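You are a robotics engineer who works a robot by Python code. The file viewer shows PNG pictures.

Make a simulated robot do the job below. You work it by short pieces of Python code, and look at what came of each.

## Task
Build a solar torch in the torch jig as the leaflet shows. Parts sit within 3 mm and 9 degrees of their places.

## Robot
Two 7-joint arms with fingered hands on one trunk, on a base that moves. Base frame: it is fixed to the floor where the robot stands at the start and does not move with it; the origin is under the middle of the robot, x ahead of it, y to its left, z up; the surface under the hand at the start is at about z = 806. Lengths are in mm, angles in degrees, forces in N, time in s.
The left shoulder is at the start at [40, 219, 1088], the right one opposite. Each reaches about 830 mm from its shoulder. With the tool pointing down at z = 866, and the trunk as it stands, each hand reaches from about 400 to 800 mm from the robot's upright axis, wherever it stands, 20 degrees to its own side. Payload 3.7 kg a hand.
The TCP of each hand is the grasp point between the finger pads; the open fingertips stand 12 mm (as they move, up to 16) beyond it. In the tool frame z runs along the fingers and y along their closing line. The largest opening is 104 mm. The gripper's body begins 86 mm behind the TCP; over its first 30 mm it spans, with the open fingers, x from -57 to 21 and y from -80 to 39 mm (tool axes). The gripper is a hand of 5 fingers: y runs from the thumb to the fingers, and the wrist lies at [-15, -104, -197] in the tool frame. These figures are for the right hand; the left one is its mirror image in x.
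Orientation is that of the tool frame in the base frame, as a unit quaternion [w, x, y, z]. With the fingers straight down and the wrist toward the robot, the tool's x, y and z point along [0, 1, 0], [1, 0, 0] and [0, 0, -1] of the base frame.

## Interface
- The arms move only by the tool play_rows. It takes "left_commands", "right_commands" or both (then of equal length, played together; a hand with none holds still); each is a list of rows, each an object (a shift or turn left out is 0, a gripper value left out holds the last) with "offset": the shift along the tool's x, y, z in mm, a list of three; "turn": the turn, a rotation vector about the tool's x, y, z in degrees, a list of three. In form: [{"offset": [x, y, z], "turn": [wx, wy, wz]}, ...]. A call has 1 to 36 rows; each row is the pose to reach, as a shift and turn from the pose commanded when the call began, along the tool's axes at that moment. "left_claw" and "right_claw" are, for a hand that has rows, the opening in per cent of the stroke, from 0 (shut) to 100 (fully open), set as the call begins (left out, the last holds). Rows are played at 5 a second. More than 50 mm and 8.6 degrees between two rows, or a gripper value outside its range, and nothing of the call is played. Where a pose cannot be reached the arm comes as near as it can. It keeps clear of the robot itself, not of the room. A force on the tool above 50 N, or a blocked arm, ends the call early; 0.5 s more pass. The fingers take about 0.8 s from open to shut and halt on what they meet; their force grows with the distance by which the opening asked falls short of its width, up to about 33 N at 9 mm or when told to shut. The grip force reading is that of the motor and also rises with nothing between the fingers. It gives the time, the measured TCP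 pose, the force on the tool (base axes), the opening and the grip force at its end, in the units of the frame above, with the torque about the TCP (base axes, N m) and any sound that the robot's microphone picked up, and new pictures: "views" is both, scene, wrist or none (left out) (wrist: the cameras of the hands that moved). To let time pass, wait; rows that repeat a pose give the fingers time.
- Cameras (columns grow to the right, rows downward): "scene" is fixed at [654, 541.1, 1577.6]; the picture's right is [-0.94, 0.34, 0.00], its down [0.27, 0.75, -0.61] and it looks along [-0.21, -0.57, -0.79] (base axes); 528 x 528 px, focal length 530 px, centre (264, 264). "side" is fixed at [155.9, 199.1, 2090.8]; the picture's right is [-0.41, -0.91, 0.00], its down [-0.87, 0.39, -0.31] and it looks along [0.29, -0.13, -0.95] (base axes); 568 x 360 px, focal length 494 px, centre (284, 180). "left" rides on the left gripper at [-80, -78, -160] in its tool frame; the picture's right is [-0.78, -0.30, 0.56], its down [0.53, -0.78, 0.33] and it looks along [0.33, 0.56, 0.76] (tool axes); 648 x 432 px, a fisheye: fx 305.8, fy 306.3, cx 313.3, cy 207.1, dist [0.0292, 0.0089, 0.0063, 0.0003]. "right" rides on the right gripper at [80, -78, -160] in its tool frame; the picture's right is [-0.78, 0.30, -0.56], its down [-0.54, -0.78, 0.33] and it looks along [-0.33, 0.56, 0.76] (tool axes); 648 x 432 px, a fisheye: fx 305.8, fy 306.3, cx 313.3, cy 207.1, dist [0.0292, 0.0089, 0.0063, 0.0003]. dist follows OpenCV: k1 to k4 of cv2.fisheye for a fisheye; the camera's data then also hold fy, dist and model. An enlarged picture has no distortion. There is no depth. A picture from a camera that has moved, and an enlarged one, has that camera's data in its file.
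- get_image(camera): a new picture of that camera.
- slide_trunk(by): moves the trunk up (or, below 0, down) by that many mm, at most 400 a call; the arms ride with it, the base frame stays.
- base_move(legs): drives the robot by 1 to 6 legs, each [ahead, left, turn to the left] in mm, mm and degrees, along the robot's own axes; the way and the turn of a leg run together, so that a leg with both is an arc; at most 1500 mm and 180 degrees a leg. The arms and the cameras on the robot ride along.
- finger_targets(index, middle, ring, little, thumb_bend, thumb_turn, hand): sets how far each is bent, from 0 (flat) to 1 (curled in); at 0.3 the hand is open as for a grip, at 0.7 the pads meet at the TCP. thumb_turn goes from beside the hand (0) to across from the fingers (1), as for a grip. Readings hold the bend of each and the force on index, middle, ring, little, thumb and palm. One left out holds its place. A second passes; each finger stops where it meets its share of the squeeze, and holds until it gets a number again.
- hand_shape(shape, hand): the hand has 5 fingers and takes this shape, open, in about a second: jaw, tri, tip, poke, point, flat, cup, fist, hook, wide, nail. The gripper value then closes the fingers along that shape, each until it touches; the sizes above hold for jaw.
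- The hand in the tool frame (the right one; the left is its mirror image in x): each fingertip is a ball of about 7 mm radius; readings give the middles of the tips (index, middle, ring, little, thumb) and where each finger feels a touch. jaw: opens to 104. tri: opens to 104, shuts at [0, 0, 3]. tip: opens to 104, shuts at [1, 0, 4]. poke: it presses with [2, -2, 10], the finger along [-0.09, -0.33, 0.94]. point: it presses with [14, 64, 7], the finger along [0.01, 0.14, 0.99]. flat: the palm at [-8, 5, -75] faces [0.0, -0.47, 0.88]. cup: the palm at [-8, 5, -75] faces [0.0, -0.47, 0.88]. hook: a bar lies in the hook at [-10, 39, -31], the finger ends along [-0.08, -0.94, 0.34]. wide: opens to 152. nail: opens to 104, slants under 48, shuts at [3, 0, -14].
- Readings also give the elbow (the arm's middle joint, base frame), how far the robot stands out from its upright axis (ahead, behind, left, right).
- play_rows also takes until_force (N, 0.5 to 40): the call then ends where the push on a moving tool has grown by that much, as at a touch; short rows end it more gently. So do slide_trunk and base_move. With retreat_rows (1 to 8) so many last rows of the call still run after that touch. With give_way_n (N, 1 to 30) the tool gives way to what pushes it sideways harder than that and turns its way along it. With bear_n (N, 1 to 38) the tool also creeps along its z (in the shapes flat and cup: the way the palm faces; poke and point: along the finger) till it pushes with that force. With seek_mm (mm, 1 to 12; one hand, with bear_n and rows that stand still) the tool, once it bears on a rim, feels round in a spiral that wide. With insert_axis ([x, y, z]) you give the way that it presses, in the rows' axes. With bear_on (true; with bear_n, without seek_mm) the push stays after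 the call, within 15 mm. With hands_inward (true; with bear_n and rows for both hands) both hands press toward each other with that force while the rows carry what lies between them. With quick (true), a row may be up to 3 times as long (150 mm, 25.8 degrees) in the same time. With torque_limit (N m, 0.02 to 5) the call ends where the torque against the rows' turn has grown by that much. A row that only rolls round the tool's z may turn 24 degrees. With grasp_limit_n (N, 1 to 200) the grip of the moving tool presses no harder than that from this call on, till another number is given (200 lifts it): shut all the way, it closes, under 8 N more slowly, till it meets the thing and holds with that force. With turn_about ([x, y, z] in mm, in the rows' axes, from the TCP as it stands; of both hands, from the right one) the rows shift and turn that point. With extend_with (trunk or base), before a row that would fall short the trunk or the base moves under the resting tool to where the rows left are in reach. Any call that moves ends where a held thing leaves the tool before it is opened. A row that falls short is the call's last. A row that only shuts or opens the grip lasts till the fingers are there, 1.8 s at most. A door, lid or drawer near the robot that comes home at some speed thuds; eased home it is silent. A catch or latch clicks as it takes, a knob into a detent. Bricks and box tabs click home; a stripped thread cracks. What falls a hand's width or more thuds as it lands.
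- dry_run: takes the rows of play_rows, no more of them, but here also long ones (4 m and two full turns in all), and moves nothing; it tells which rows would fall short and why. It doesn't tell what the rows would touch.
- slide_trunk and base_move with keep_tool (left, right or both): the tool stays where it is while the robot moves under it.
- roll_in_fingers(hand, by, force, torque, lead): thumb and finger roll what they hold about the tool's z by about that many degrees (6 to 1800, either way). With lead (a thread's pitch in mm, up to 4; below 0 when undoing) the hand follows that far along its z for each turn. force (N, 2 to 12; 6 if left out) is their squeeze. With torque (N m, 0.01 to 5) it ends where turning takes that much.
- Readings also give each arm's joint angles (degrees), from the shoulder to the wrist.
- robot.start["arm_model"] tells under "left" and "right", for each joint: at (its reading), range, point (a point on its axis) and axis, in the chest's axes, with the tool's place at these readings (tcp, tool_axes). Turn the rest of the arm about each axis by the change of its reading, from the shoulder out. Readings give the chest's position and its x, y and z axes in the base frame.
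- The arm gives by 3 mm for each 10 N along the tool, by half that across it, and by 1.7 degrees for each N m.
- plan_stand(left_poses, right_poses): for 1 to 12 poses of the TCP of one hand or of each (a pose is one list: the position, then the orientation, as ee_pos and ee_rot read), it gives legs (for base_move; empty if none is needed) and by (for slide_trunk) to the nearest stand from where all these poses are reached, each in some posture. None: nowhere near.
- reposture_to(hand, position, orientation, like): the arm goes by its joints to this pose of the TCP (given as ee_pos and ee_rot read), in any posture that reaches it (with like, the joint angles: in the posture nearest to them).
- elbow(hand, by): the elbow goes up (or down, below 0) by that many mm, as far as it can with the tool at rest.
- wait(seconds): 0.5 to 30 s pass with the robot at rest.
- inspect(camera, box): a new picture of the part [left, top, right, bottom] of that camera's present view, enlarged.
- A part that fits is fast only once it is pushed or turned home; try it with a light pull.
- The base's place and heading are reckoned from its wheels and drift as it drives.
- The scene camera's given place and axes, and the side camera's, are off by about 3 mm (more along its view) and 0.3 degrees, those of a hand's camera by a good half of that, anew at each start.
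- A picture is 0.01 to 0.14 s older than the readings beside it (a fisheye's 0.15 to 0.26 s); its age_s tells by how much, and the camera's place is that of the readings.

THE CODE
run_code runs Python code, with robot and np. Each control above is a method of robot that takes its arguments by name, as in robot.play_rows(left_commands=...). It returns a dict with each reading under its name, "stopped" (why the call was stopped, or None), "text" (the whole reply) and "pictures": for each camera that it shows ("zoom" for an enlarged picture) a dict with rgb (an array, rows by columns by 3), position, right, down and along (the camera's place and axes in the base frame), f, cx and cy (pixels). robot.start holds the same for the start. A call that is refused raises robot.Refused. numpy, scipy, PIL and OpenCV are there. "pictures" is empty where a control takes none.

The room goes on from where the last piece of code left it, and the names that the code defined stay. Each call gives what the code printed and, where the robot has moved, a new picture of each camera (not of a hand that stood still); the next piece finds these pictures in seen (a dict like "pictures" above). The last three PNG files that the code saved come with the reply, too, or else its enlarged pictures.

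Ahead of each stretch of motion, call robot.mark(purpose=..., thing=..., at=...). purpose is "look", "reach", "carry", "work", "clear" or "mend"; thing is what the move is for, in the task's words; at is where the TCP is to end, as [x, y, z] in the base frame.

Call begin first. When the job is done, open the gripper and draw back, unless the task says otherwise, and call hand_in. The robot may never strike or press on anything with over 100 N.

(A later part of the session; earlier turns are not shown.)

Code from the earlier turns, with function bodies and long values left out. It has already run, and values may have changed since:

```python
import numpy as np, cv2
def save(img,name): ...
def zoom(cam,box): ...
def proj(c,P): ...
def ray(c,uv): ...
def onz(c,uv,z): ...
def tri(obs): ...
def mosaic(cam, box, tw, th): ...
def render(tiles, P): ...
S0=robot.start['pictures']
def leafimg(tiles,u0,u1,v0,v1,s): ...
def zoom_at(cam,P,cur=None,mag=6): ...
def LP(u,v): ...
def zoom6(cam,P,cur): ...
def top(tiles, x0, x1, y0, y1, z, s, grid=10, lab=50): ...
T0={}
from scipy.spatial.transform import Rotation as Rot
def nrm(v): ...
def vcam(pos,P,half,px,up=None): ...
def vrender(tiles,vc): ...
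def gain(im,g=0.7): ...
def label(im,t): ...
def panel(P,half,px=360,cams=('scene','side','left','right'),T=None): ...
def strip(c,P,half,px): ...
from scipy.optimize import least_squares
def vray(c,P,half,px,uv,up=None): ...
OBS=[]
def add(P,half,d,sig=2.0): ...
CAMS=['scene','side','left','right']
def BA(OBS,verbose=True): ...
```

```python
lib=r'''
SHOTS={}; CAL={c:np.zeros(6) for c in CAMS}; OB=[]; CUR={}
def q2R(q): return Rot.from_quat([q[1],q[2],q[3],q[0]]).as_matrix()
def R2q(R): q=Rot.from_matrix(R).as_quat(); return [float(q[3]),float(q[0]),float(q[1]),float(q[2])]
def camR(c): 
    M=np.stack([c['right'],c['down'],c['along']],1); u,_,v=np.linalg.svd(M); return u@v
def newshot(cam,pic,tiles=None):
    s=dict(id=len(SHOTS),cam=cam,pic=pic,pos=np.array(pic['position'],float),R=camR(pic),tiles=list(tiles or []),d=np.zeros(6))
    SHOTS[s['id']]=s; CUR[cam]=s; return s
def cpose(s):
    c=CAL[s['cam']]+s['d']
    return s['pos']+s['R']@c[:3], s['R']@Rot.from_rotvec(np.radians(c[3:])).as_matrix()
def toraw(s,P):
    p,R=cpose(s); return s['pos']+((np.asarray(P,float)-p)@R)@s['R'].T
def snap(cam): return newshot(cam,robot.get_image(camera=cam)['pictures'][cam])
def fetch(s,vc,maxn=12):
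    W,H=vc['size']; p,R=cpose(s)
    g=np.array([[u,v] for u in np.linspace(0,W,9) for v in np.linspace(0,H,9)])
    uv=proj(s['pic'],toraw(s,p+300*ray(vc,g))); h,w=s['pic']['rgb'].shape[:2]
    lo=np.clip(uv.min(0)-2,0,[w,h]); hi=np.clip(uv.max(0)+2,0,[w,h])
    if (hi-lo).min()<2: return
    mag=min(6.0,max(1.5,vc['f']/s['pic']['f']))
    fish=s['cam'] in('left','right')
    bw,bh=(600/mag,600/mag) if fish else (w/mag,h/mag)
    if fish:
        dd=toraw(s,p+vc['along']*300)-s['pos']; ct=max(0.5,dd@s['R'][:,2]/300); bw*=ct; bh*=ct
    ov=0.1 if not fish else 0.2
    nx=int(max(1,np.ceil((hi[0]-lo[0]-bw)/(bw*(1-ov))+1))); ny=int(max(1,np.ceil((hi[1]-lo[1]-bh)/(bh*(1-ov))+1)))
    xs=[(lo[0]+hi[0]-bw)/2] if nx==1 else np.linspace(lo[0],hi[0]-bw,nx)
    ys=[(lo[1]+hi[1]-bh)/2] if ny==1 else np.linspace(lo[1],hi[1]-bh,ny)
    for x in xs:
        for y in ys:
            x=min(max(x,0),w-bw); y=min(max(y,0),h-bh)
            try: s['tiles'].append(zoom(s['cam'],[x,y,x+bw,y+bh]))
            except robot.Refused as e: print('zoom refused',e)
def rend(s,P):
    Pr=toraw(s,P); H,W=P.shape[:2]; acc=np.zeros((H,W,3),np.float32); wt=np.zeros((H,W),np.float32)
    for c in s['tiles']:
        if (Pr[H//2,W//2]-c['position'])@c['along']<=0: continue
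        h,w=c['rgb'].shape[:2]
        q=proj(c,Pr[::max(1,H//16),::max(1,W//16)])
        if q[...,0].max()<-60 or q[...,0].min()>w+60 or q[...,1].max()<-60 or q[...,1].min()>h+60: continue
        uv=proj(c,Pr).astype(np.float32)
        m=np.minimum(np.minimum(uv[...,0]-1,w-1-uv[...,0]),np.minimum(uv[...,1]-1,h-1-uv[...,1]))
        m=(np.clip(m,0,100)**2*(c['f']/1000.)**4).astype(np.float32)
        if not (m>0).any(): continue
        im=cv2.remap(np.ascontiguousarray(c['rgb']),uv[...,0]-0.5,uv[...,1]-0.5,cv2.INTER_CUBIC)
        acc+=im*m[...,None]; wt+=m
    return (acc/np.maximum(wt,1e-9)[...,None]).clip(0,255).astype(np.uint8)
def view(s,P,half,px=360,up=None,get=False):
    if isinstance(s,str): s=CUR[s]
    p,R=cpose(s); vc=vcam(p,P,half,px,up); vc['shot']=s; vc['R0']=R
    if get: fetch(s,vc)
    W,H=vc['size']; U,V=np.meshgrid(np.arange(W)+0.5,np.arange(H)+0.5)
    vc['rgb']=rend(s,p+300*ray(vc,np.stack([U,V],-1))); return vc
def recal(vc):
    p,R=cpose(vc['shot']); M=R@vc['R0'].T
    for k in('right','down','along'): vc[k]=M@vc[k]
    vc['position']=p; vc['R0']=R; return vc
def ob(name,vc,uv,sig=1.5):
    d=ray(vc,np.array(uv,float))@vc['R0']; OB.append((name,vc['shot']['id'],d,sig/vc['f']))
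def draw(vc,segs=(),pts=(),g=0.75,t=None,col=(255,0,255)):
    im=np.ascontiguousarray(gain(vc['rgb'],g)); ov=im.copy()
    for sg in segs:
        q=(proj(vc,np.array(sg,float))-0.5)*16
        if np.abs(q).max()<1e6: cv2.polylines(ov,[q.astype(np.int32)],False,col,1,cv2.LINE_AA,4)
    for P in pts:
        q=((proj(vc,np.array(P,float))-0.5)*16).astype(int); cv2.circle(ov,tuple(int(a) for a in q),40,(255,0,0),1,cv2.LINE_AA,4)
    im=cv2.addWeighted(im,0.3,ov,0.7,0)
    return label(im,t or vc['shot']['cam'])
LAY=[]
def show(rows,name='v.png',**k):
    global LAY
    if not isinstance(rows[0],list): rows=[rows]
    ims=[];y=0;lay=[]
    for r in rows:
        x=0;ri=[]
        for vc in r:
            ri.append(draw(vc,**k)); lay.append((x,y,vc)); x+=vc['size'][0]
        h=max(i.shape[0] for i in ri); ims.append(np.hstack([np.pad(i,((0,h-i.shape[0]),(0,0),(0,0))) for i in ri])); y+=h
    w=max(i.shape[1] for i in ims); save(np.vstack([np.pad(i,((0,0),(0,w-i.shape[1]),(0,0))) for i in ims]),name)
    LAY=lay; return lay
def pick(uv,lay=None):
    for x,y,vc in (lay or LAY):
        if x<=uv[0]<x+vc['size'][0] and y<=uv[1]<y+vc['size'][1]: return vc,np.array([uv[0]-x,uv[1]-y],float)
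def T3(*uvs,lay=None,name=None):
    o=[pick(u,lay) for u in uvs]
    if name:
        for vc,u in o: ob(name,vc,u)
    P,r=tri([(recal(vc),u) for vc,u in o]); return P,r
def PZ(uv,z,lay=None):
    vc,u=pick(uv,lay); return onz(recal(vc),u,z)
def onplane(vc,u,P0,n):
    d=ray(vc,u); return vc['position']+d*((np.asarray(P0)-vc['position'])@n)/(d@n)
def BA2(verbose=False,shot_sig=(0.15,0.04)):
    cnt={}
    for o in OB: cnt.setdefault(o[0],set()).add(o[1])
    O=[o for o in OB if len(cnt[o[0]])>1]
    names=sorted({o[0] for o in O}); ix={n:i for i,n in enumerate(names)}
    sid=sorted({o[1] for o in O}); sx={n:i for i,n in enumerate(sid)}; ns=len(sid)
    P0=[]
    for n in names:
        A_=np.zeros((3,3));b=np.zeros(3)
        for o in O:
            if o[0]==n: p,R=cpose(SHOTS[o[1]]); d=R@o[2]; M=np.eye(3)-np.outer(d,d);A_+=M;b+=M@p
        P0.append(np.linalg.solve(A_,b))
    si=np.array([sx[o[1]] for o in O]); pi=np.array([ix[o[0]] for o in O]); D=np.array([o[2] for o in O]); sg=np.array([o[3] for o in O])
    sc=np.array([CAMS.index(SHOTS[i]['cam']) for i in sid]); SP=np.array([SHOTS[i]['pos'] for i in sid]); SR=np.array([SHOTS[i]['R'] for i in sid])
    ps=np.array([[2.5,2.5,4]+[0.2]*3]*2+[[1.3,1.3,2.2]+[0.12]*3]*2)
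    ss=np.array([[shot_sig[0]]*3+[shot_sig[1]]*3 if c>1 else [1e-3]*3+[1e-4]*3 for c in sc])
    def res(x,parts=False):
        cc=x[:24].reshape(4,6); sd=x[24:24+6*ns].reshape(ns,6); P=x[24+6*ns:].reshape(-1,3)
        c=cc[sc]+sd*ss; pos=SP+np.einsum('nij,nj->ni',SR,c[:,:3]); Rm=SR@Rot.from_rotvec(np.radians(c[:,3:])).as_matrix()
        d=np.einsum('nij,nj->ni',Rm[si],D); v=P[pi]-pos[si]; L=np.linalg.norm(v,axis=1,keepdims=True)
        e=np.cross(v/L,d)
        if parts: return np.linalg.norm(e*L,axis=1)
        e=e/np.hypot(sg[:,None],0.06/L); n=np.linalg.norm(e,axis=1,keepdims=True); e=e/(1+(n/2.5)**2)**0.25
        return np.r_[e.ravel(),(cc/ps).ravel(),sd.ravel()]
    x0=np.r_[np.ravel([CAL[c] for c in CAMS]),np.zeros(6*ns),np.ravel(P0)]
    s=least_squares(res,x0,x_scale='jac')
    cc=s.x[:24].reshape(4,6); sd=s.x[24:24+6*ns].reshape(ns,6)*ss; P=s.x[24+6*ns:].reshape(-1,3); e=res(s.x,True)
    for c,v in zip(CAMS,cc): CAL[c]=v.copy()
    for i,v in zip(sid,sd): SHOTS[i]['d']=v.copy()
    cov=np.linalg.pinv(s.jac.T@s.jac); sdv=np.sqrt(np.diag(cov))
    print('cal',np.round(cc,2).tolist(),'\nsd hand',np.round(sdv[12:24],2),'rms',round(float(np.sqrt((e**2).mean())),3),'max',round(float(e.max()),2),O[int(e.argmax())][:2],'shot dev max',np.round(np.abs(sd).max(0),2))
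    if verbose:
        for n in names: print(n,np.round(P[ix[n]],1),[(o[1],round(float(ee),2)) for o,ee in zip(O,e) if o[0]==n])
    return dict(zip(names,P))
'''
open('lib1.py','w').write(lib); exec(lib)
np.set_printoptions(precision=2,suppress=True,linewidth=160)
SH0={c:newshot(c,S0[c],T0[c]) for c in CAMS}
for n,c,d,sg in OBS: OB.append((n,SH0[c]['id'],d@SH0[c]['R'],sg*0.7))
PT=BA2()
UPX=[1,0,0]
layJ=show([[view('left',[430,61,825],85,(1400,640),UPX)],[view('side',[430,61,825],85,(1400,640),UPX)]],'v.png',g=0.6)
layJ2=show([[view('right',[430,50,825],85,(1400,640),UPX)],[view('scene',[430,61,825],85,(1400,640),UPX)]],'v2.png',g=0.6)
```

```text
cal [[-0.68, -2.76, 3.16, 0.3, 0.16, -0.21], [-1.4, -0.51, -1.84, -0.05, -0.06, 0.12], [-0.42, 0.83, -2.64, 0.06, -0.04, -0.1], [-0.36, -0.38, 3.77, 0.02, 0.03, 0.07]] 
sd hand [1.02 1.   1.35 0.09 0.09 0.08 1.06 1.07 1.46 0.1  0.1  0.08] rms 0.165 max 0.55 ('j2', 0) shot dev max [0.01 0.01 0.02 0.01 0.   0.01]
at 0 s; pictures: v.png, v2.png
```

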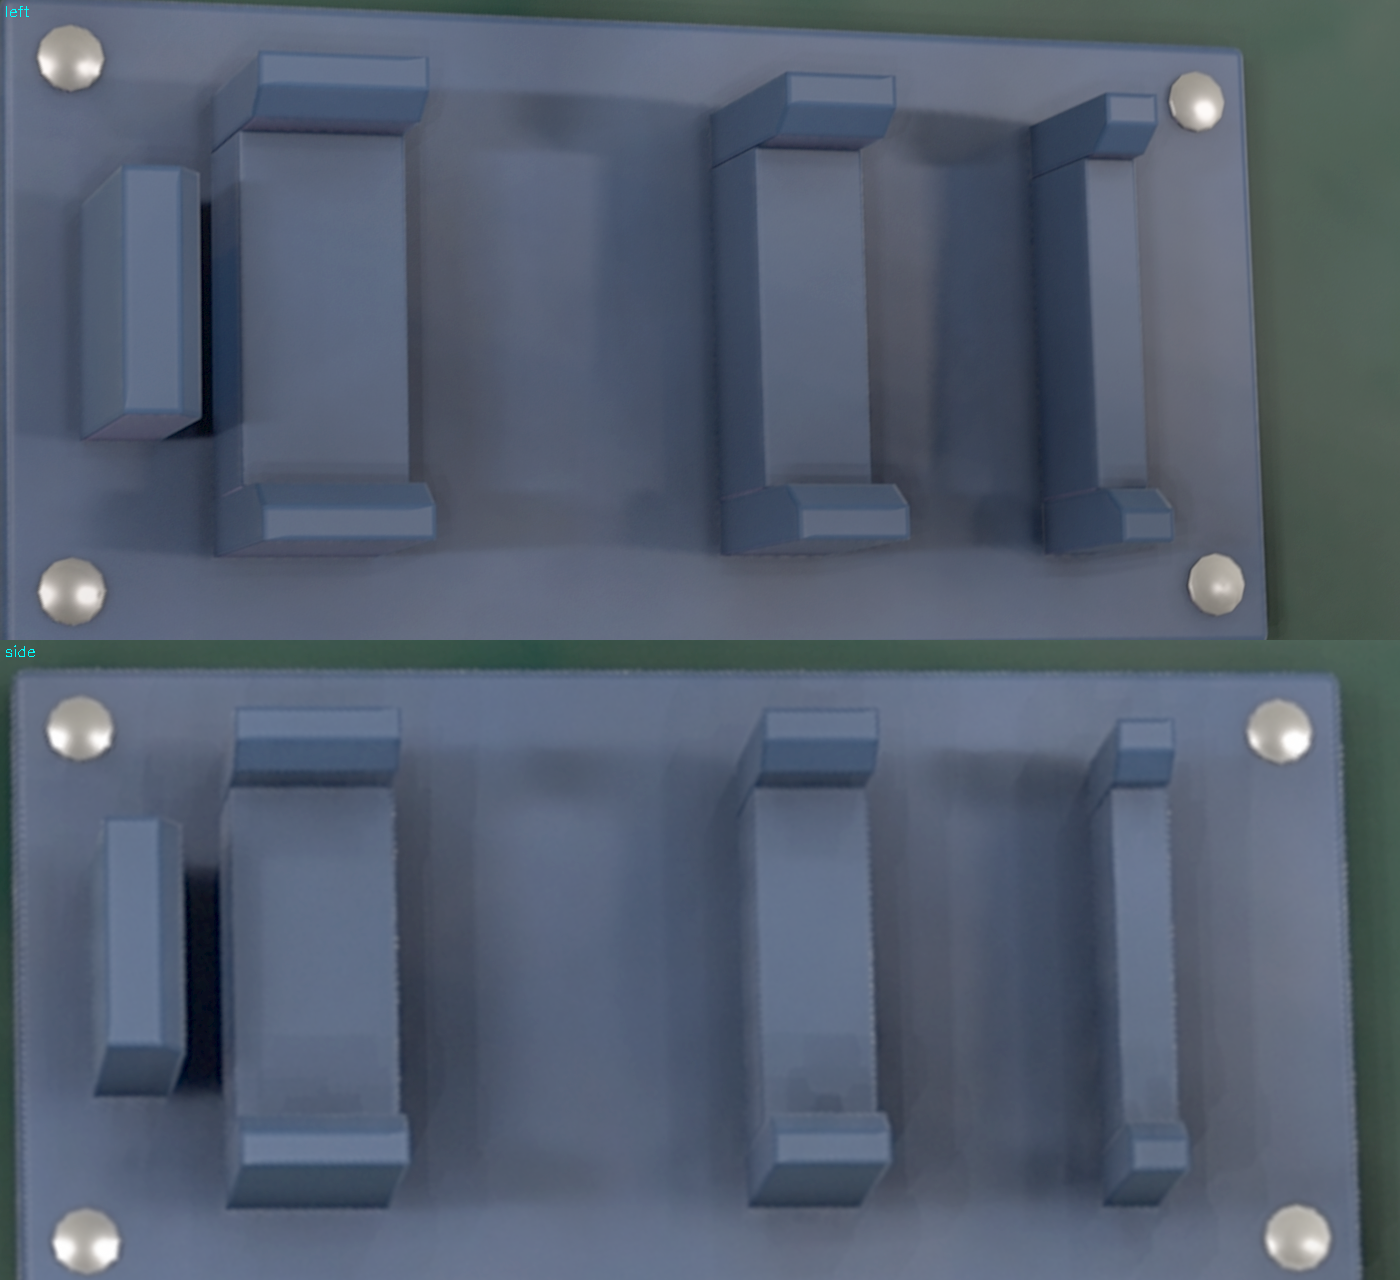

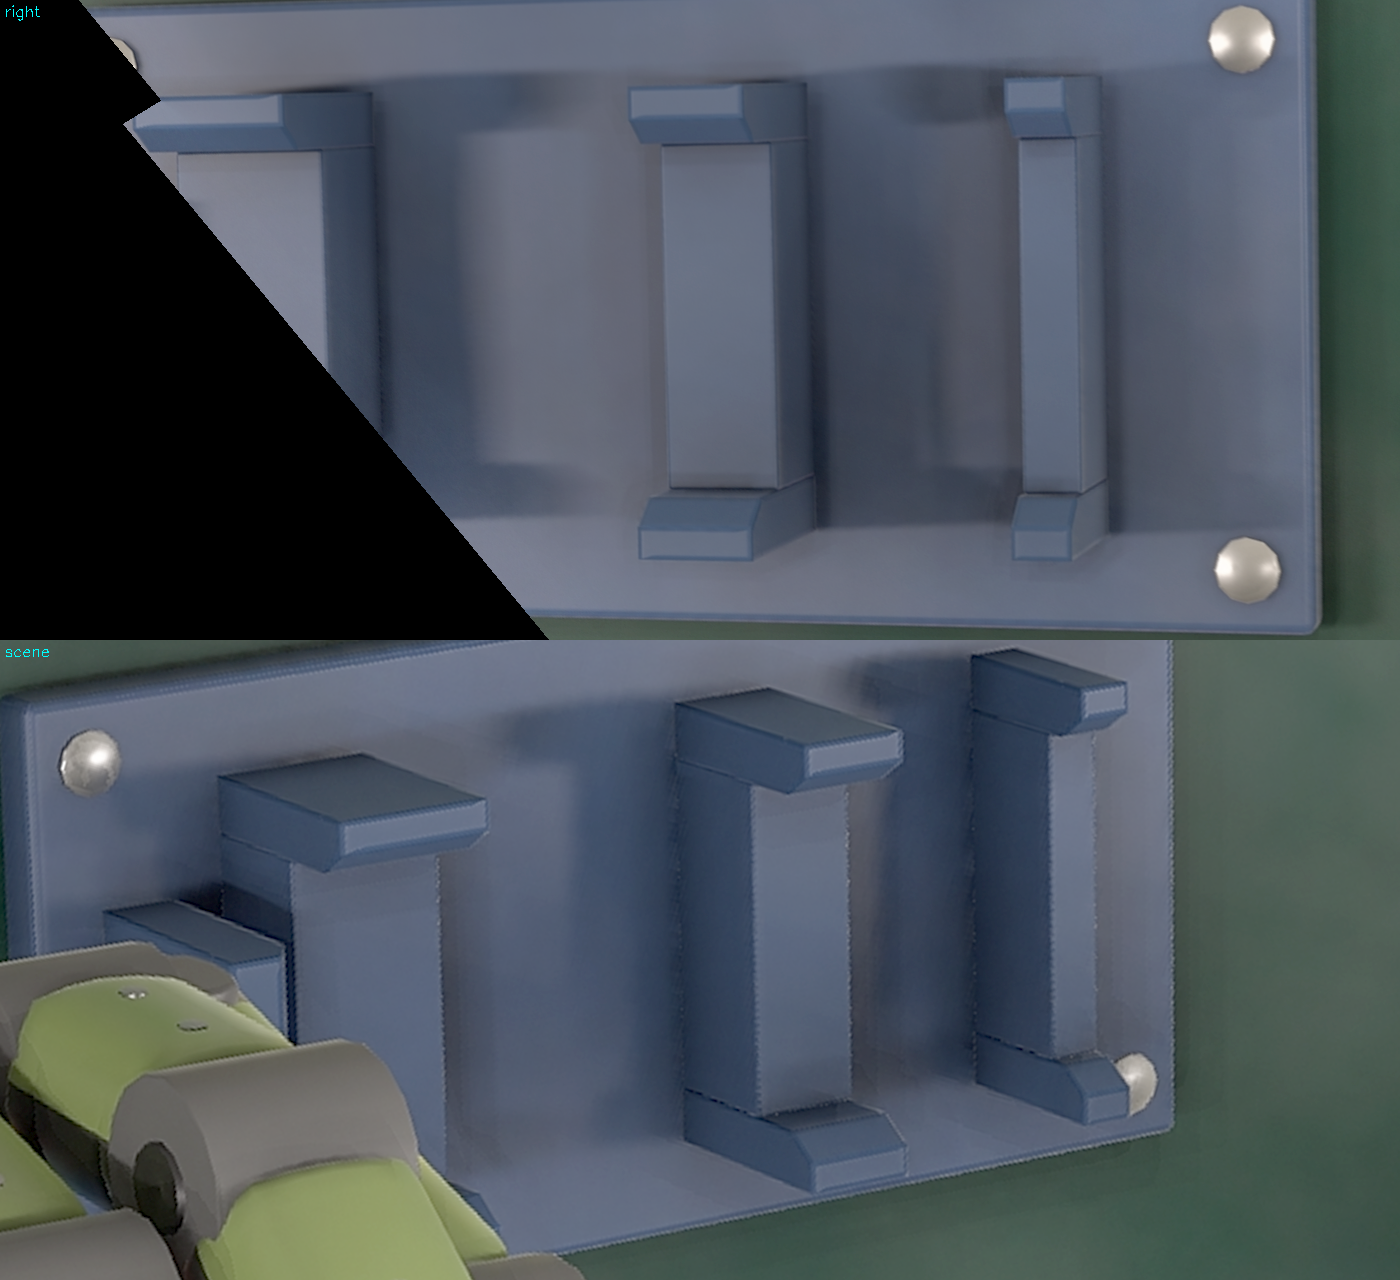

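```python
def multi(d,lays):
    for n,l in d.items():
        for lay,uvs in zip(lays,l):
            for uv in uvs:
                vc,u=pick(uv,lay); ob(n,vc,u)
OB[:]=[o for o in OB if o[0] not in('j1','j2','j3','j4')]
multi(dict(Afor=([(260,53),(236,708)],[(341,822)]),Afof=([(428,58),(401,708)],[(487,799),(280,95)]),Afif=([(427,88),(401,738)],[(488,829),(281,124)]),
 Bfor=([(788,73),(765,709)],[(630,88),(805,744)]),Bfof=([(894,76),(878,709)],[(743,85),(901,727)]),
 Bnor=([(802,538),(777,1163)],[(640,558),(816,1191)]),Bnof=([(909,537),(890,1163)],[(752,559),(907,1172)]),
 Cfor=([(1107,94),(1119,719)],[(1005,79),(1084,688)]),Cfof=([(1155,95),(1173,719)],[(1064,78),(1127,682)]),
 Cnor=([(1125,540),(1133,1169)],[(1013,559),(1088,1124)]),Cnof=([(1173,540),(1187,1169)],[(1071,559),(1128,1117)]),
 Anor=([(265,538),(243,1163)],[]),Anof=([(436,538),(409,1163)],[]),
 Efr=([(123,167),(105,817)],[(234,964)]),Eff=([(180,167),(158,817)],[(283,957)]),Efc=([(199,174),(182,825)],[(286,942)]),
 Sf=([(756,149),(754,788)],[(662,145),(751,783)]),Sn=([(766,485)],[(669,488),(757,1114)]),
 j1=([(71,58),(80,728)],[(90,762)]),j2=([(1197,101),(1279,731)],[(1241,39)]),j3=([(72,591),(87,1240)],[]),j4=([(1216,584),(1297,1237)],[(1247,570)])),[layJ,layJ2])
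PT=BA2()
for n in 'Afor Afof Afif Anor Anof Bfor Bfof Bnor Bnof Cfor Cfof Cnor Cnof Efr Eff Efc Sf Sn j1 j2 j3 j4'.split(): print(n,PT[n])
layG=show([[view('scene',[688,193,828],88,(1500,560),UPX)],[view('left',[688,193,828],98,(1500,520),UPX)]],'v.png',g=0.6)
layG2=show([[view('side',[688,193,828],92,(1500,540),UPX)],[view('right',[688,193,828],85,(1500,560),UPX,get=True)]],'v2.png',g=0.6)
```

```text
cal [[-0.91, -3.17, 2.82, 0.3, 0.18, -0.22], [-1.73, -2.26, -1.55, -0.12, -0.04, 0.09], [-0.33, 1.24, -2.77, 0.12, -0.05, -0.13], [-0.47, -0.28, 3.67, 0.05, 0.05, 0.07]] 
sd hand [0.98 0.95 1.29 0.08 0.08 0.08 1.02 1.01 1.44 0.09 0.09 0.08] rms 0.12 max 0.33 ('Cnof', 0) shot dev max [0.01 0.02 0.02 0.01 0.01 0.01]
Afor [456.8  118.35 838.81]
Afof [457.29  98.74 839.11]
Afif [453.71  98.71 839.05]
Anor [401.27 116.99 838.82]
Anof [401.73  97.16 838.63]
Bfor [458.39  54.42 838.74]
Bfof [458.82  40.66 838.64]
Bnor [402.72  53.04 839.23]
Bnof [403.09  39.39 838.81]
Cfor [459.41  10.54 834.1 ]
Cfof [459.57   3.84 833.87]
Cnor [403.76   9.22 834.34]
Cnof [403.9    2.57 833.84]
Efr [442.45 134.04 841.14]
Eff [442.59 127.75 841.51]
Efc [442.83 124.58 836.44]
Sf [451.33  54.31 826.62]
Sn [409.8   53.35 826.9 ]
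j1 [460.6  135.61 810.14]
j2 [464.1  -13.12 810.6 ]
j3 [396.68 134.09 810.83]
j4 [400.23 -14.61 810.64]
at 0 s; pictures: v.png, v2.png
```

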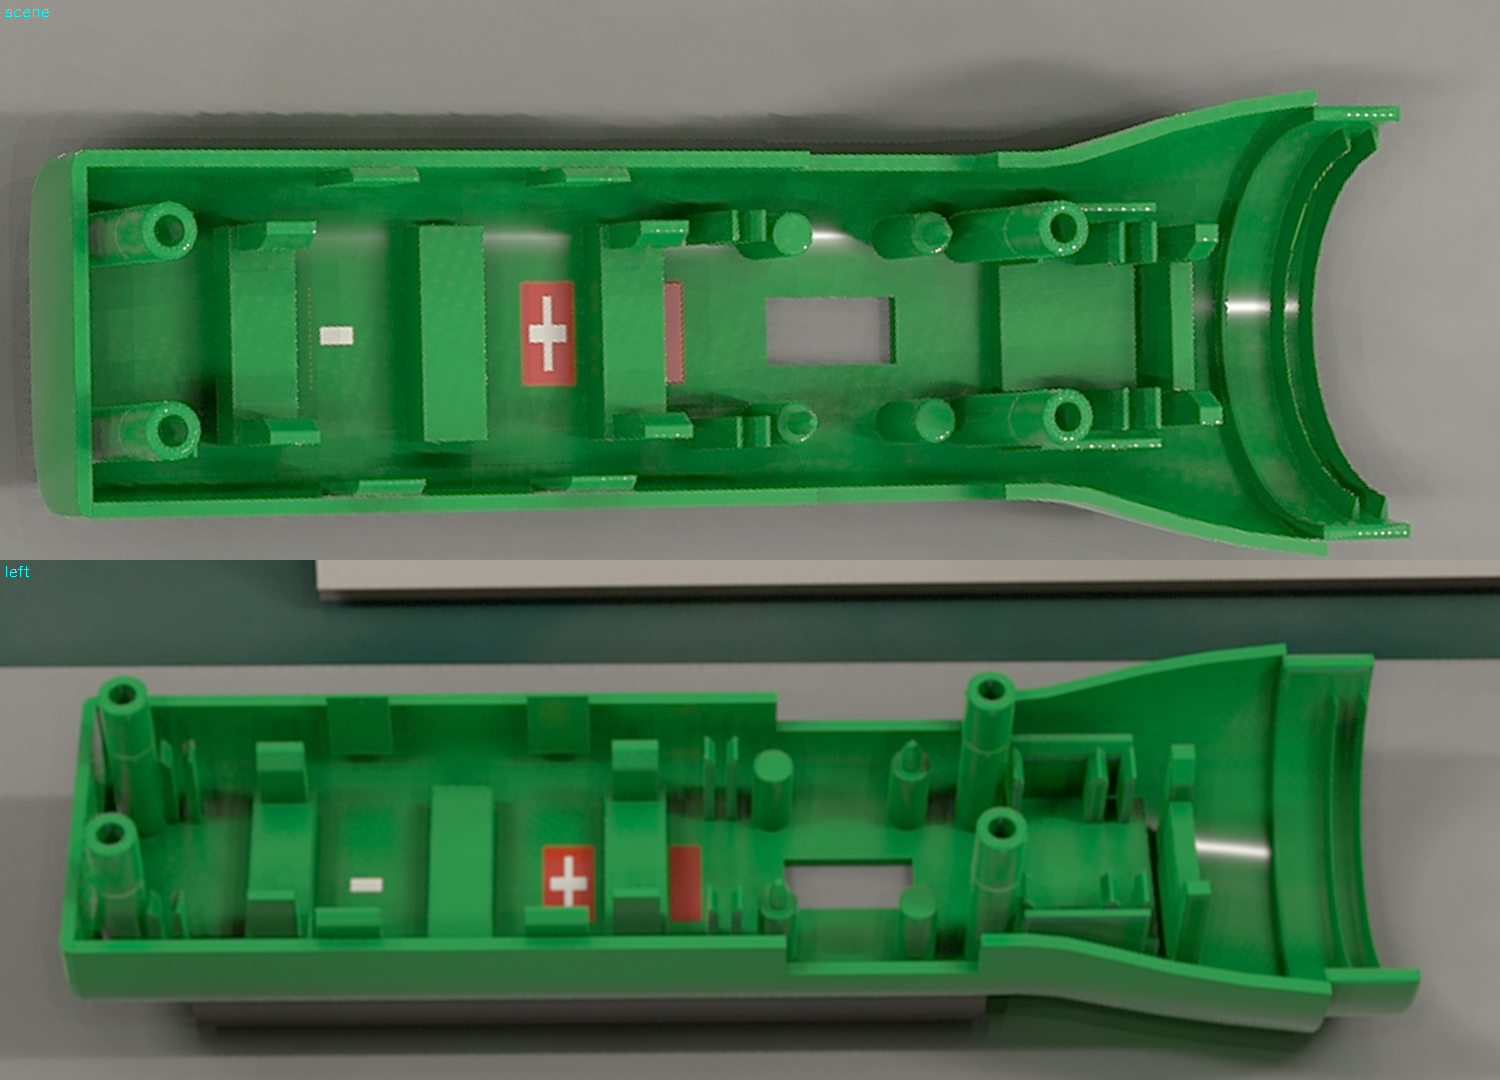

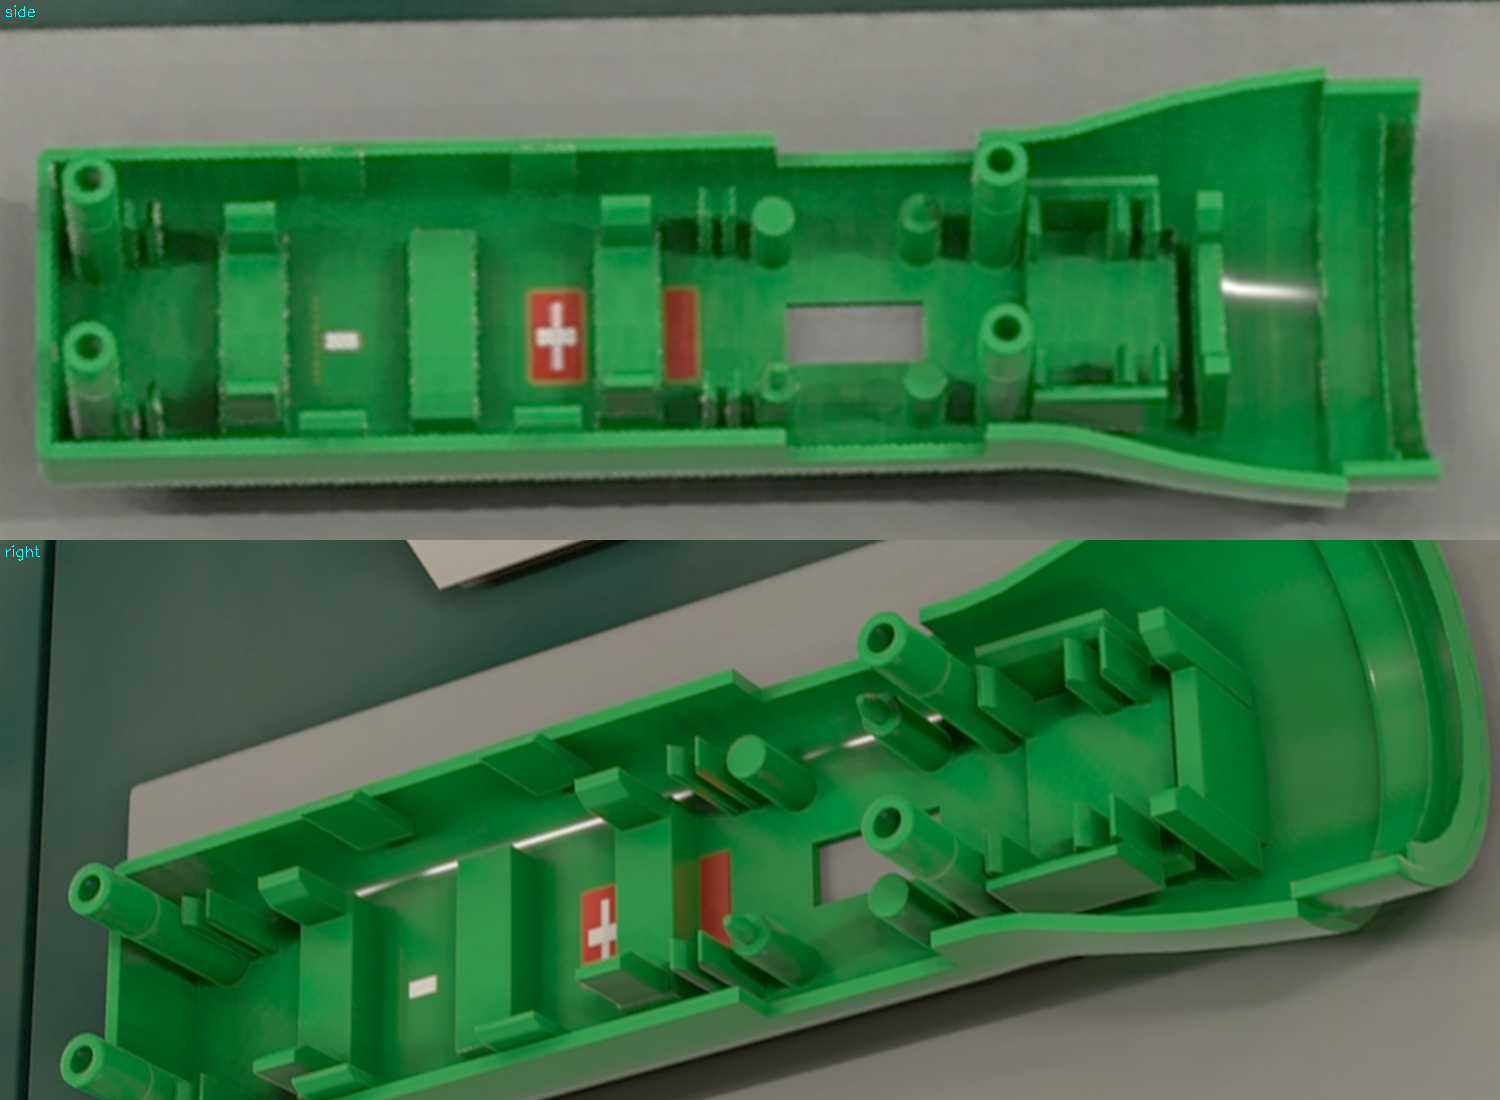

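```python
G=dict(g_rf=([(169,229),(123,692)],[(91,178),(92,888)]),g_rn=([(173,428),(111,832)],[(90,345),(83,1060)]),
g_ff=([(1063,227),(992,689)],[(1001,160),(881,638)]),g_fn=([(1067,417),(1003,826)],[(1008,326),(887,821)]),
g_minus=([(337,335),(367,885)],[(342,341),(423,987)]),g_plus=([(547,333),(569,884)],[(557,336)]),
g_postf=([(792,233),(773,765)],[(773,214),(749,755)]),g_postn=([(933,420),(918,901)],[(926,380),(889,895)]),
g_pinf=([(937,233),(911,746)],[(868,701)]),g_pinn=([(801,423),(776,884)],[(731,922)]),
g_nfr=([(810,152),(776,693)],[(775,136),(733,670)]),g_nnf=([(1007,497),(981,946)],[(987,436),(933,946)]),
g_nnr=([(785,947)],[(785,443),(737,1000)]),g_nff=([(998,153)],[(980,131),(920,609)]),g_nb=([(777,722)],[(777,154),(764,690)]),
g_hf=([(1315,90),(1285,644)],[(1324,68)]),g_hn=([(1327,555),(1331,992)],[(1347,489),(1298,915)]),
g_tf=([(1398,107),(1373,655)],[(1420,80)]),g_tn=([(1410,537),(1420,980)],[(1440,472),(1405,868)]),
g_wfr=([(766,298),(784,859)],[(786,303),(813,843)]),g_wff=([(894,296),(912,859)],[(923,301)]),g_wnr=([(767,365)],[(814,906)]),
g_ribfr=([(419,226),(434,787)],[(414,231),(458,862)]),g_ribff=([(483,225),(490,786)],[(472,230),(512,846)]))
multi(G,[layG,layG2]); PT=BA2()
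def frame(o,u):
    u=nrm([u[0],u[1],0]); z=np.array([0,0,1.]); T=np.eye(4); T[:3,0]=u; T[:3,1]=np.cross(z,u); T[:3,2]=z; T[:3,3]=o; return T
def toL(T,P): return (np.asarray(P,float)-T[:3,3])@T[:3,:3]
def toW(T,P): return np.asarray(P,float)@T[:3,:3].T+T[:3,3]
u=(PT['g_ff']+PT['g_fn']-PT['g_rf']-PT['g_rn']); o=(PT['g_rf']+PT['g_rn'])/2; o[2]=np.mean([PT[k][2] for k in('g_nfr','g_nnf','g_nnr','g_nff')])
TG=frame(o,u); print(TG, np.degrees(np.arctan2(u[1],u[0])))
for n in G: print(n,toL(TG,PT[n]))
print('rear inner',toL(TG,PZ((87,167),o[2],layG)),toL(TG,PZ((92,503),o[2],layG)),'outer',toL(TG,PZ((73,300),o[2],layG)))
uj=PT['j2']+PT['j4']-PT['j1']-PT['j3']; oj=(PT['Afor']+PT['Anor'])/2; oj[2]=826.75
TJ0=frame(oj,uj); print(TJ0,np.degrees(np.arctan2(uj[1],uj[0])))
for n in 'Afor Afof Afif Anor Anof Bfor Bfof Bnor Bnof Cfor Cfof Cnor Cnof Efr Eff Efc Sf Sn j1 j2 j3 j4'.split(): print(n,toL(TJ0,PT[n]))
```

```text
cal [[-1.29, -2.64, 2.91, 0.34, 0.21, -0.26], [-1.37, -1.61, -1.39, -0.09, -0.06, 0.1], [-0.37, 1.07, -2.95, 0.11, -0.06, -0.12], [-0.49, -0.28, 3.47, 0.06, 0.05, 0.06]] 
sd hand [0.96 0.94 1.25 0.08 0.08 0.08 1.01 0.98 1.43 0.08 0.09 0.08] rms 0.14 max 0.59 ('g_pinf', 0) shot dev max [0.01 0.01 0.02 0.01 0.01 0.01]
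[[  0.02   1.     0.   680.24]
 [ -1.     0.02   0.   272.62]
 [  0.    -0.     1.   837.01]
 [  0.     0.     0.     1.  ]] -88.71262692178003
g_rf [ 0.02 10.98 11.87]
g_rn [ -0.02 -10.98  11.94]
g_ff [110.27  10.97  12.05]
g_fn [110.33 -10.97  12.26]
g_minus [ 29.69  -0.2  -14.26]
g_plus [ 56.07  -0.07 -14.52]
g_postf [82.84 11.14 -3.86]
g_postn [100.73 -11.02  -3.73]
g_pinf [100.6   11.35  -0.64]
g_pinn [ 82.36 -10.78  -0.29]
g_nfr [83.38 20.18 -0.11]
g_nnf [108.08 -20.28  -0.07]
g_nnr [ 83.39 -20.6    0.25]
g_nff [108.2   20.27  -0.08]
g_nb [83.54 20.25 -6.37]
g_hf [150.96  27.9   -0.01]
g_hn [151.18 -27.99   0.07]
g_tf [162.54  25.99  -0.1 ]
g_tn [162.85 -25.83  -0.54]
g_wfr [ 84.34   3.88 -14.68]
g_wff [101.22   3.93 -14.89]
g_wnr [ 84.33  -4.02 -14.57]
g_ribfr [38.36 12.14 -9.49]
g_ribff [45.92 12.19 -9.48]
rear inner [-5.23 18.41  0.  ] [ -5.3  -18.91   0.  ] outer [-7.13  3.64  0.  ]
[[  0.02   1.     0.   428.97]
 [ -1.     0.02   0.   117.67]
 [  0.    -0.     1.   826.75]
 [  0.     0.     0.     1.  ]] -88.64323743156163
Afor [-0.02 27.77 12.31]
Afof [19.58 27.79 12.64]
Afif [19.53 24.21 12.58]
Anor [  0.02 -27.77  12.39]
Anof [ 19.84 -27.78  12.2 ]
Bfor [63.9  27.84 12.27]
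Bfof [77.66 27.95 12.16]
Bnor [ 63.97 -27.83  12.79]
Bnof [ 77.62 -27.78  12.37]
Cfor [107.77  27.82   7.63]
Cfof [114.48  27.82   7.4 ]
Cnor [107.78 -27.83   7.9 ]
Cnof [114.42 -27.86   7.41]
Efr [-16.04  13.8   14.65]
Eff [-9.75 13.79 15.02]
Efc [-6.58 13.96  9.96]
Sf [63.84 20.78  0.16]
Sn [ 63.83 -20.75   0.47]
j1 [-17.19  31.97 -16.29]
j2 [131.53  31.94 -15.86]
j3 [-17.2  -31.96 -15.47]
j4 [131.5  -31.93 -15.82]
at 0 s; pictures: none, as the robot has not moved
```

```python
lib=r'''
ST=dict(robot.start)
def upd(r):
    for k,v in r.items():
        if k!='pictures': ST[k]=v
    return r
def pose(h): return np.array(ST[h+'_ee_pos'],float), q2R(ST[h+'_ee_rot'])
RD=np.array([[0,1,0],[1,0,0],[0,0,-1.]])
def RY(yaw,pitch=0,roll=0):
    # yaw about base z; pitch about tool x; roll about tool y
    return Rot.from_euler('z',yaw,degrees=True).as_matrix()@RD@Rot.from_euler('XY',[pitch,roll],degrees=True).as_matrix()
def ypr(R):
    y=np.degrees(np.arctan2(R[1,1],R[0,1])); rv=Rot.from_matrix(RY(y).T@R).as_rotvec(degrees=True); return np.array([y,rv[0],rv[1]])
def row(p0,R0,p,R): return dict(offset=[float(a) for a in R0.T@(np.asarray(p,float)-p0)],turn=[float(a) for a in Rot.from_matrix(R0.T@R).as_rotvec(degrees=True)])
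def dry(h,poses):
    p0,R0=pose(h); r=robot.dry_run(**{h+'_commands':[row(p0,R0,p,R) for p,R in poses]}); return r['text']
def tipsW(h):
    p,R=pose(h); return np.array(ST[h+'_fingertips'])@R.T+p
'''
open('lib2.py','w').write(lib); exec(lib)
tp=tipsW('left'); print(tp)
show([[view('scene',tp[0]+[0,0,15],55,700,get=True),view('left',tp[0]+[0,0,5],35,700,get=True)],[view('left',tp[4]+[0,0,15],35,700,get=True),view('scene',tipsW('right')[4]+[0,0,15],45,700,get=True)]],'v.png',pts=list(tp)+list(tipsW('right')))
print(dry('left',[([681,232,900],RY(0)),([681,232,835],RY(0)),([681,232,900],RY(0)),([430,76,900],RY(0)),([430,76,840],RY(0))]))
print(dry('left',[([562,220,900],RY(-90)),([562,220,830],RY(-90)),([562,220,900],RY(-90)),([430,110,900],RY(-90)),([430,110,850],RY(-90)),([430,0,850],RY(-90))]))
print(dry('right',[([635,-172,900],RY(0)),([635,-172,815],RY(0)),([635,-172,900],RY(0)),([430,25,900],RY(0)),([430,25,845],RY(0)),([430,110,860],RY(0))]))
print(dry('right',[([622,-215,900],RY(90)),([622,-215,815],RY(90)),([622,-215,900],RY(90)),([430,75,900],RY(0)),([430,75,845],RY(0)),([430,-40,870],RY(90))]))
```

```text
[[ 507.69  276.89 1087.25]
 [ 508.89  293.69 1085.5 ]
 [ 509.6   310.7  1089.75]
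 [ 507.35  326.15 1108.22]
 [ 390.4   283.   1088.47]]
every row is in reach
left fingertips at the last pose, as now bent (base frame): [[488.0, 70.0, 838.0], [489.0, 87.0, 837.0], [490.0, 104.0, 841.0], [487.0, 119.0, 860.0], [371.0, 76.0, 839.0]]
every row is in reach
left fingertips at the last pose, as now bent (base frame): [[424.0, -58.0, 848.0], [441.0, -59.0, 847.0], [458.0, -60.0, 851.0], [473.0, -57.0, 870.0], [430.0, 59.0, 849.0]]
every row is in reach
right fingertips at the last pose, as now bent (base frame): [[487.0, 114.0, 858.0], [488.0, 97.0, 857.0], [488.0, 80.0, 861.0], [486.0, 65.0, 880.0], [370.0, 108.0, 859.0]]
right hand would fall short: row 1, 2, 3, 4, 6 (row 1: joint 7 at its end (1 is at the shoulder); short by 126.0 mm and 54.0 degrees; another posture of the arm reaches the last pose; with extend_with the robot looks for a place from which the rows are in reach)
right fingertips at the last pose, as now bent (base frame): [[423.0, 16.0, 868.0], [440.0, 17.0, 867.0], [457.0, 17.0, 871.0], [472.0, 15.0, 890.0], [429.0, -101.0, 869.0]]
at 0 s; pictures: scene, side, v.png
```

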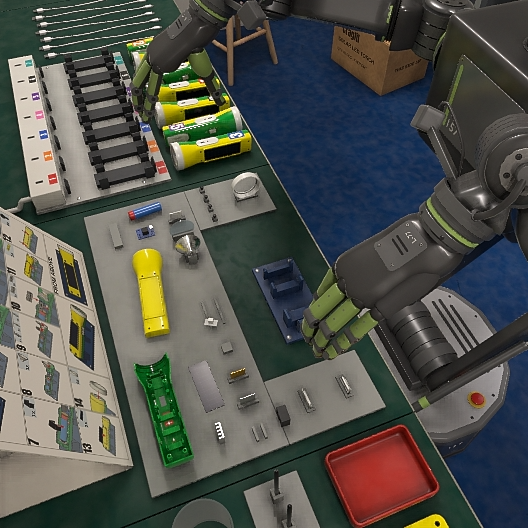

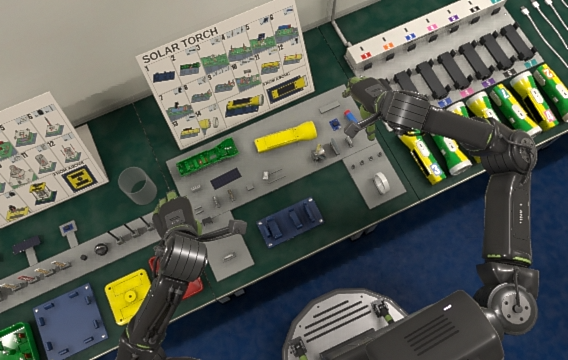

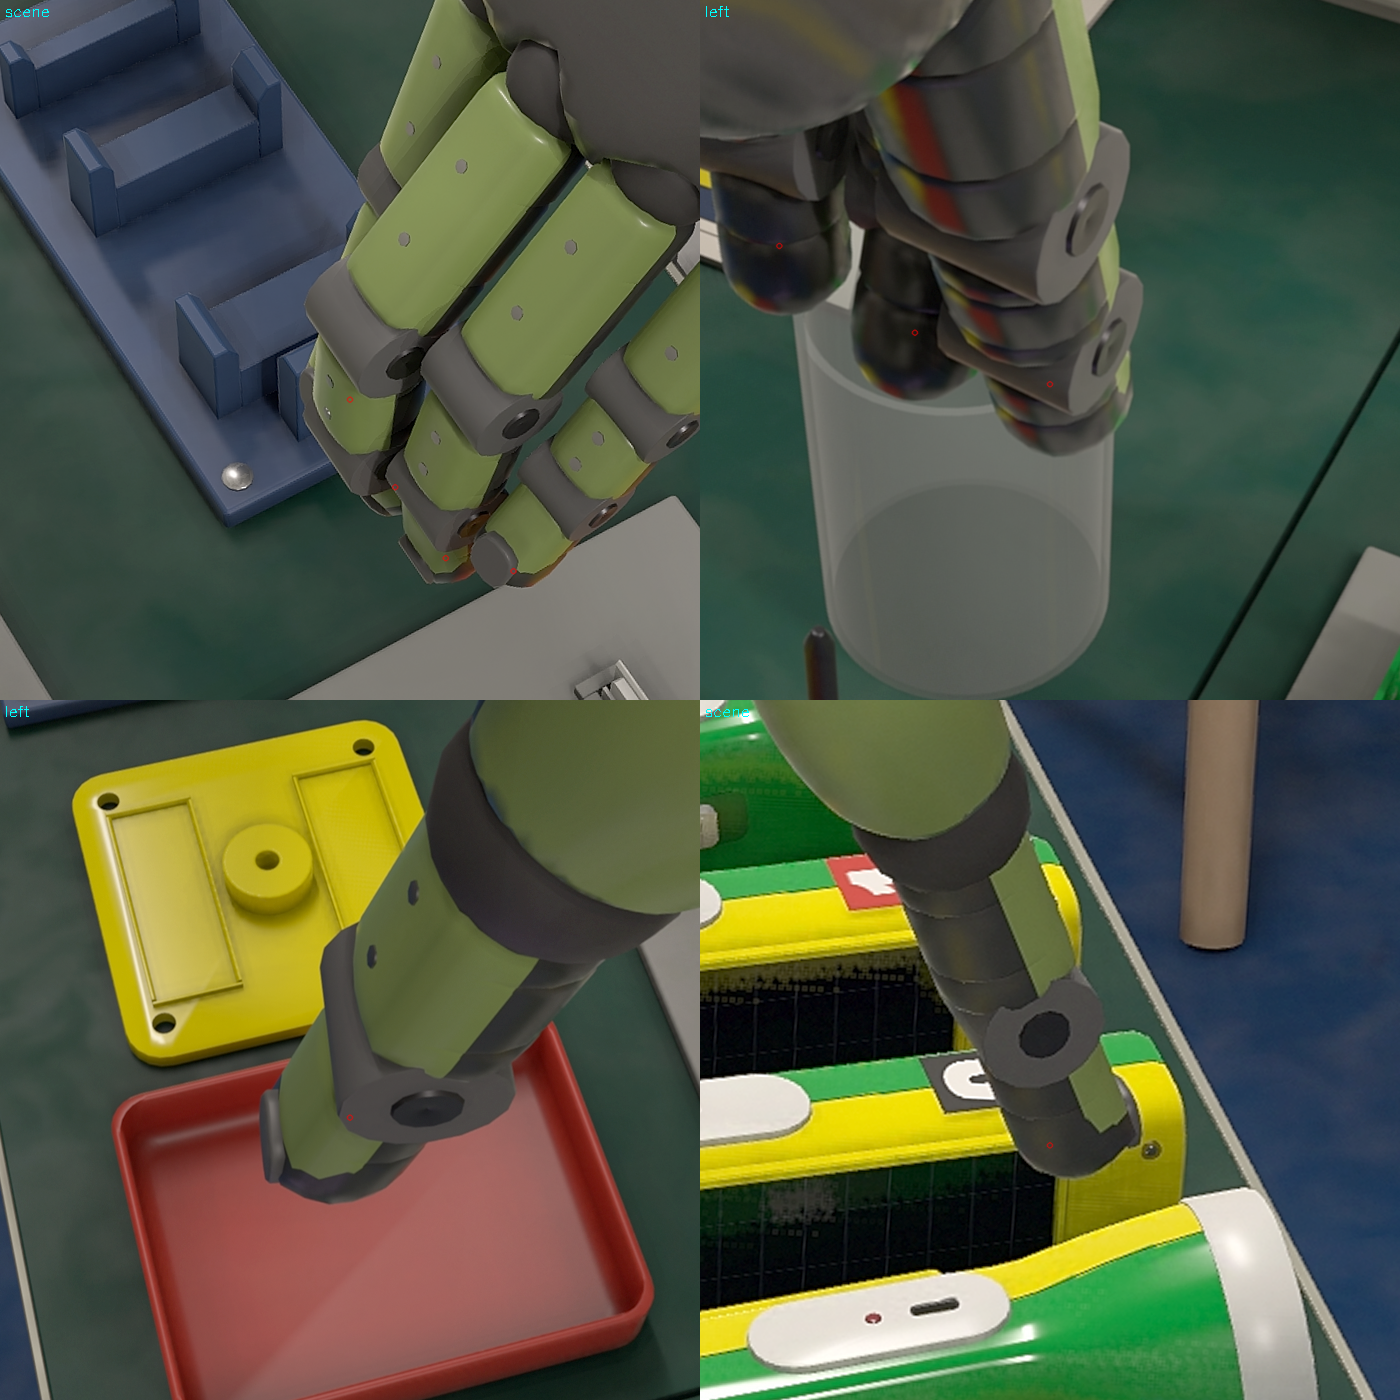

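```python
AM=robot.start['arm_model']
for h in('left','right'):
    print(h,AM[h])
```

```text
left {'at': [84.54, 55.88, -39.72, 112.64, 73.38, -109.83, 43.7], 'range': [[-66.0, 170.0], [-23.0, 147.0], [-147.0, 147.0], [2.0, 144.0], [-164.0, 164.0], [-115.0, 115.0], [-172.0, 172.0]], 'point': [[37.9, 149.9, 0.8], [37.9, 218.4, 0.8], [91.0, 297.2, -4.1], [227.0, 473.9, -1.3], [273.5, 425.5, 67.1], [340.7, 296.1, 202.6], [373.9, 296.1, 158.8]], 'axis': [[0.0, -1.0, -0.0006], [0.0933, -0.0006, 0.9956], [-0.5585, -0.8279, 0.0518], [0.5743, -0.431, -0.696], [-0.3374, 0.65, -0.6809], [-0.5504, -0.7231, -0.4174], [-0.6039, -0.0004, 0.797]], 'slides': [False, False, False, False, False, False, False], 'tcp': [445.7, 281.2, 5.7], 'tool_axes': [[-0.0003, 1.0, 0.0002], [1.0, 0.0003, 0.0027], [0.0027, 0.0002, -1.0]]}
right {'at': [94.79, 34.36, -59.85, 96.23, -115.46, 102.18, -127.94], 'range': [[-66.0, 170.0], [-23.0, 147.0], [-147.0, 147.0], [2.0, 144.0], [-164.0, 164.0], [-115.0, 115.0], [-172.0, 172.0]], 'point': [[37.9, -151.3, 0.6], [37.9, -219.8, 0.5], [116.2, -273.5, 7.2], [307.6, -384.6, 33.6], [357.9, -322.1, 86.0], [427.8, -168.7, 191.9], [461.1, -168.6, 148.1]], 'axis': [[0.0, -1.0, -0.0006], [0.0855, 0.0006, -0.9963], [0.8225, -0.5644, 0.0702], [-0.3564, -0.4152, 0.837], [0.3514, 0.7705, 0.5318], [-0.6285, 0.6151, -0.4761], [0.6042, 0.0006, -0.7969]], 'slides': [False, False, False, False, False, False, False], 'tcp': [532.9, -153.5, -5.0], 'tool_axes': [[0.0, 1.0, 0.0007], [1.0, 0.0, 0.0029], [0.0029, 0.0007, -1.0]]}
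at 0 s; pictures: none, as the robot has not moved
```

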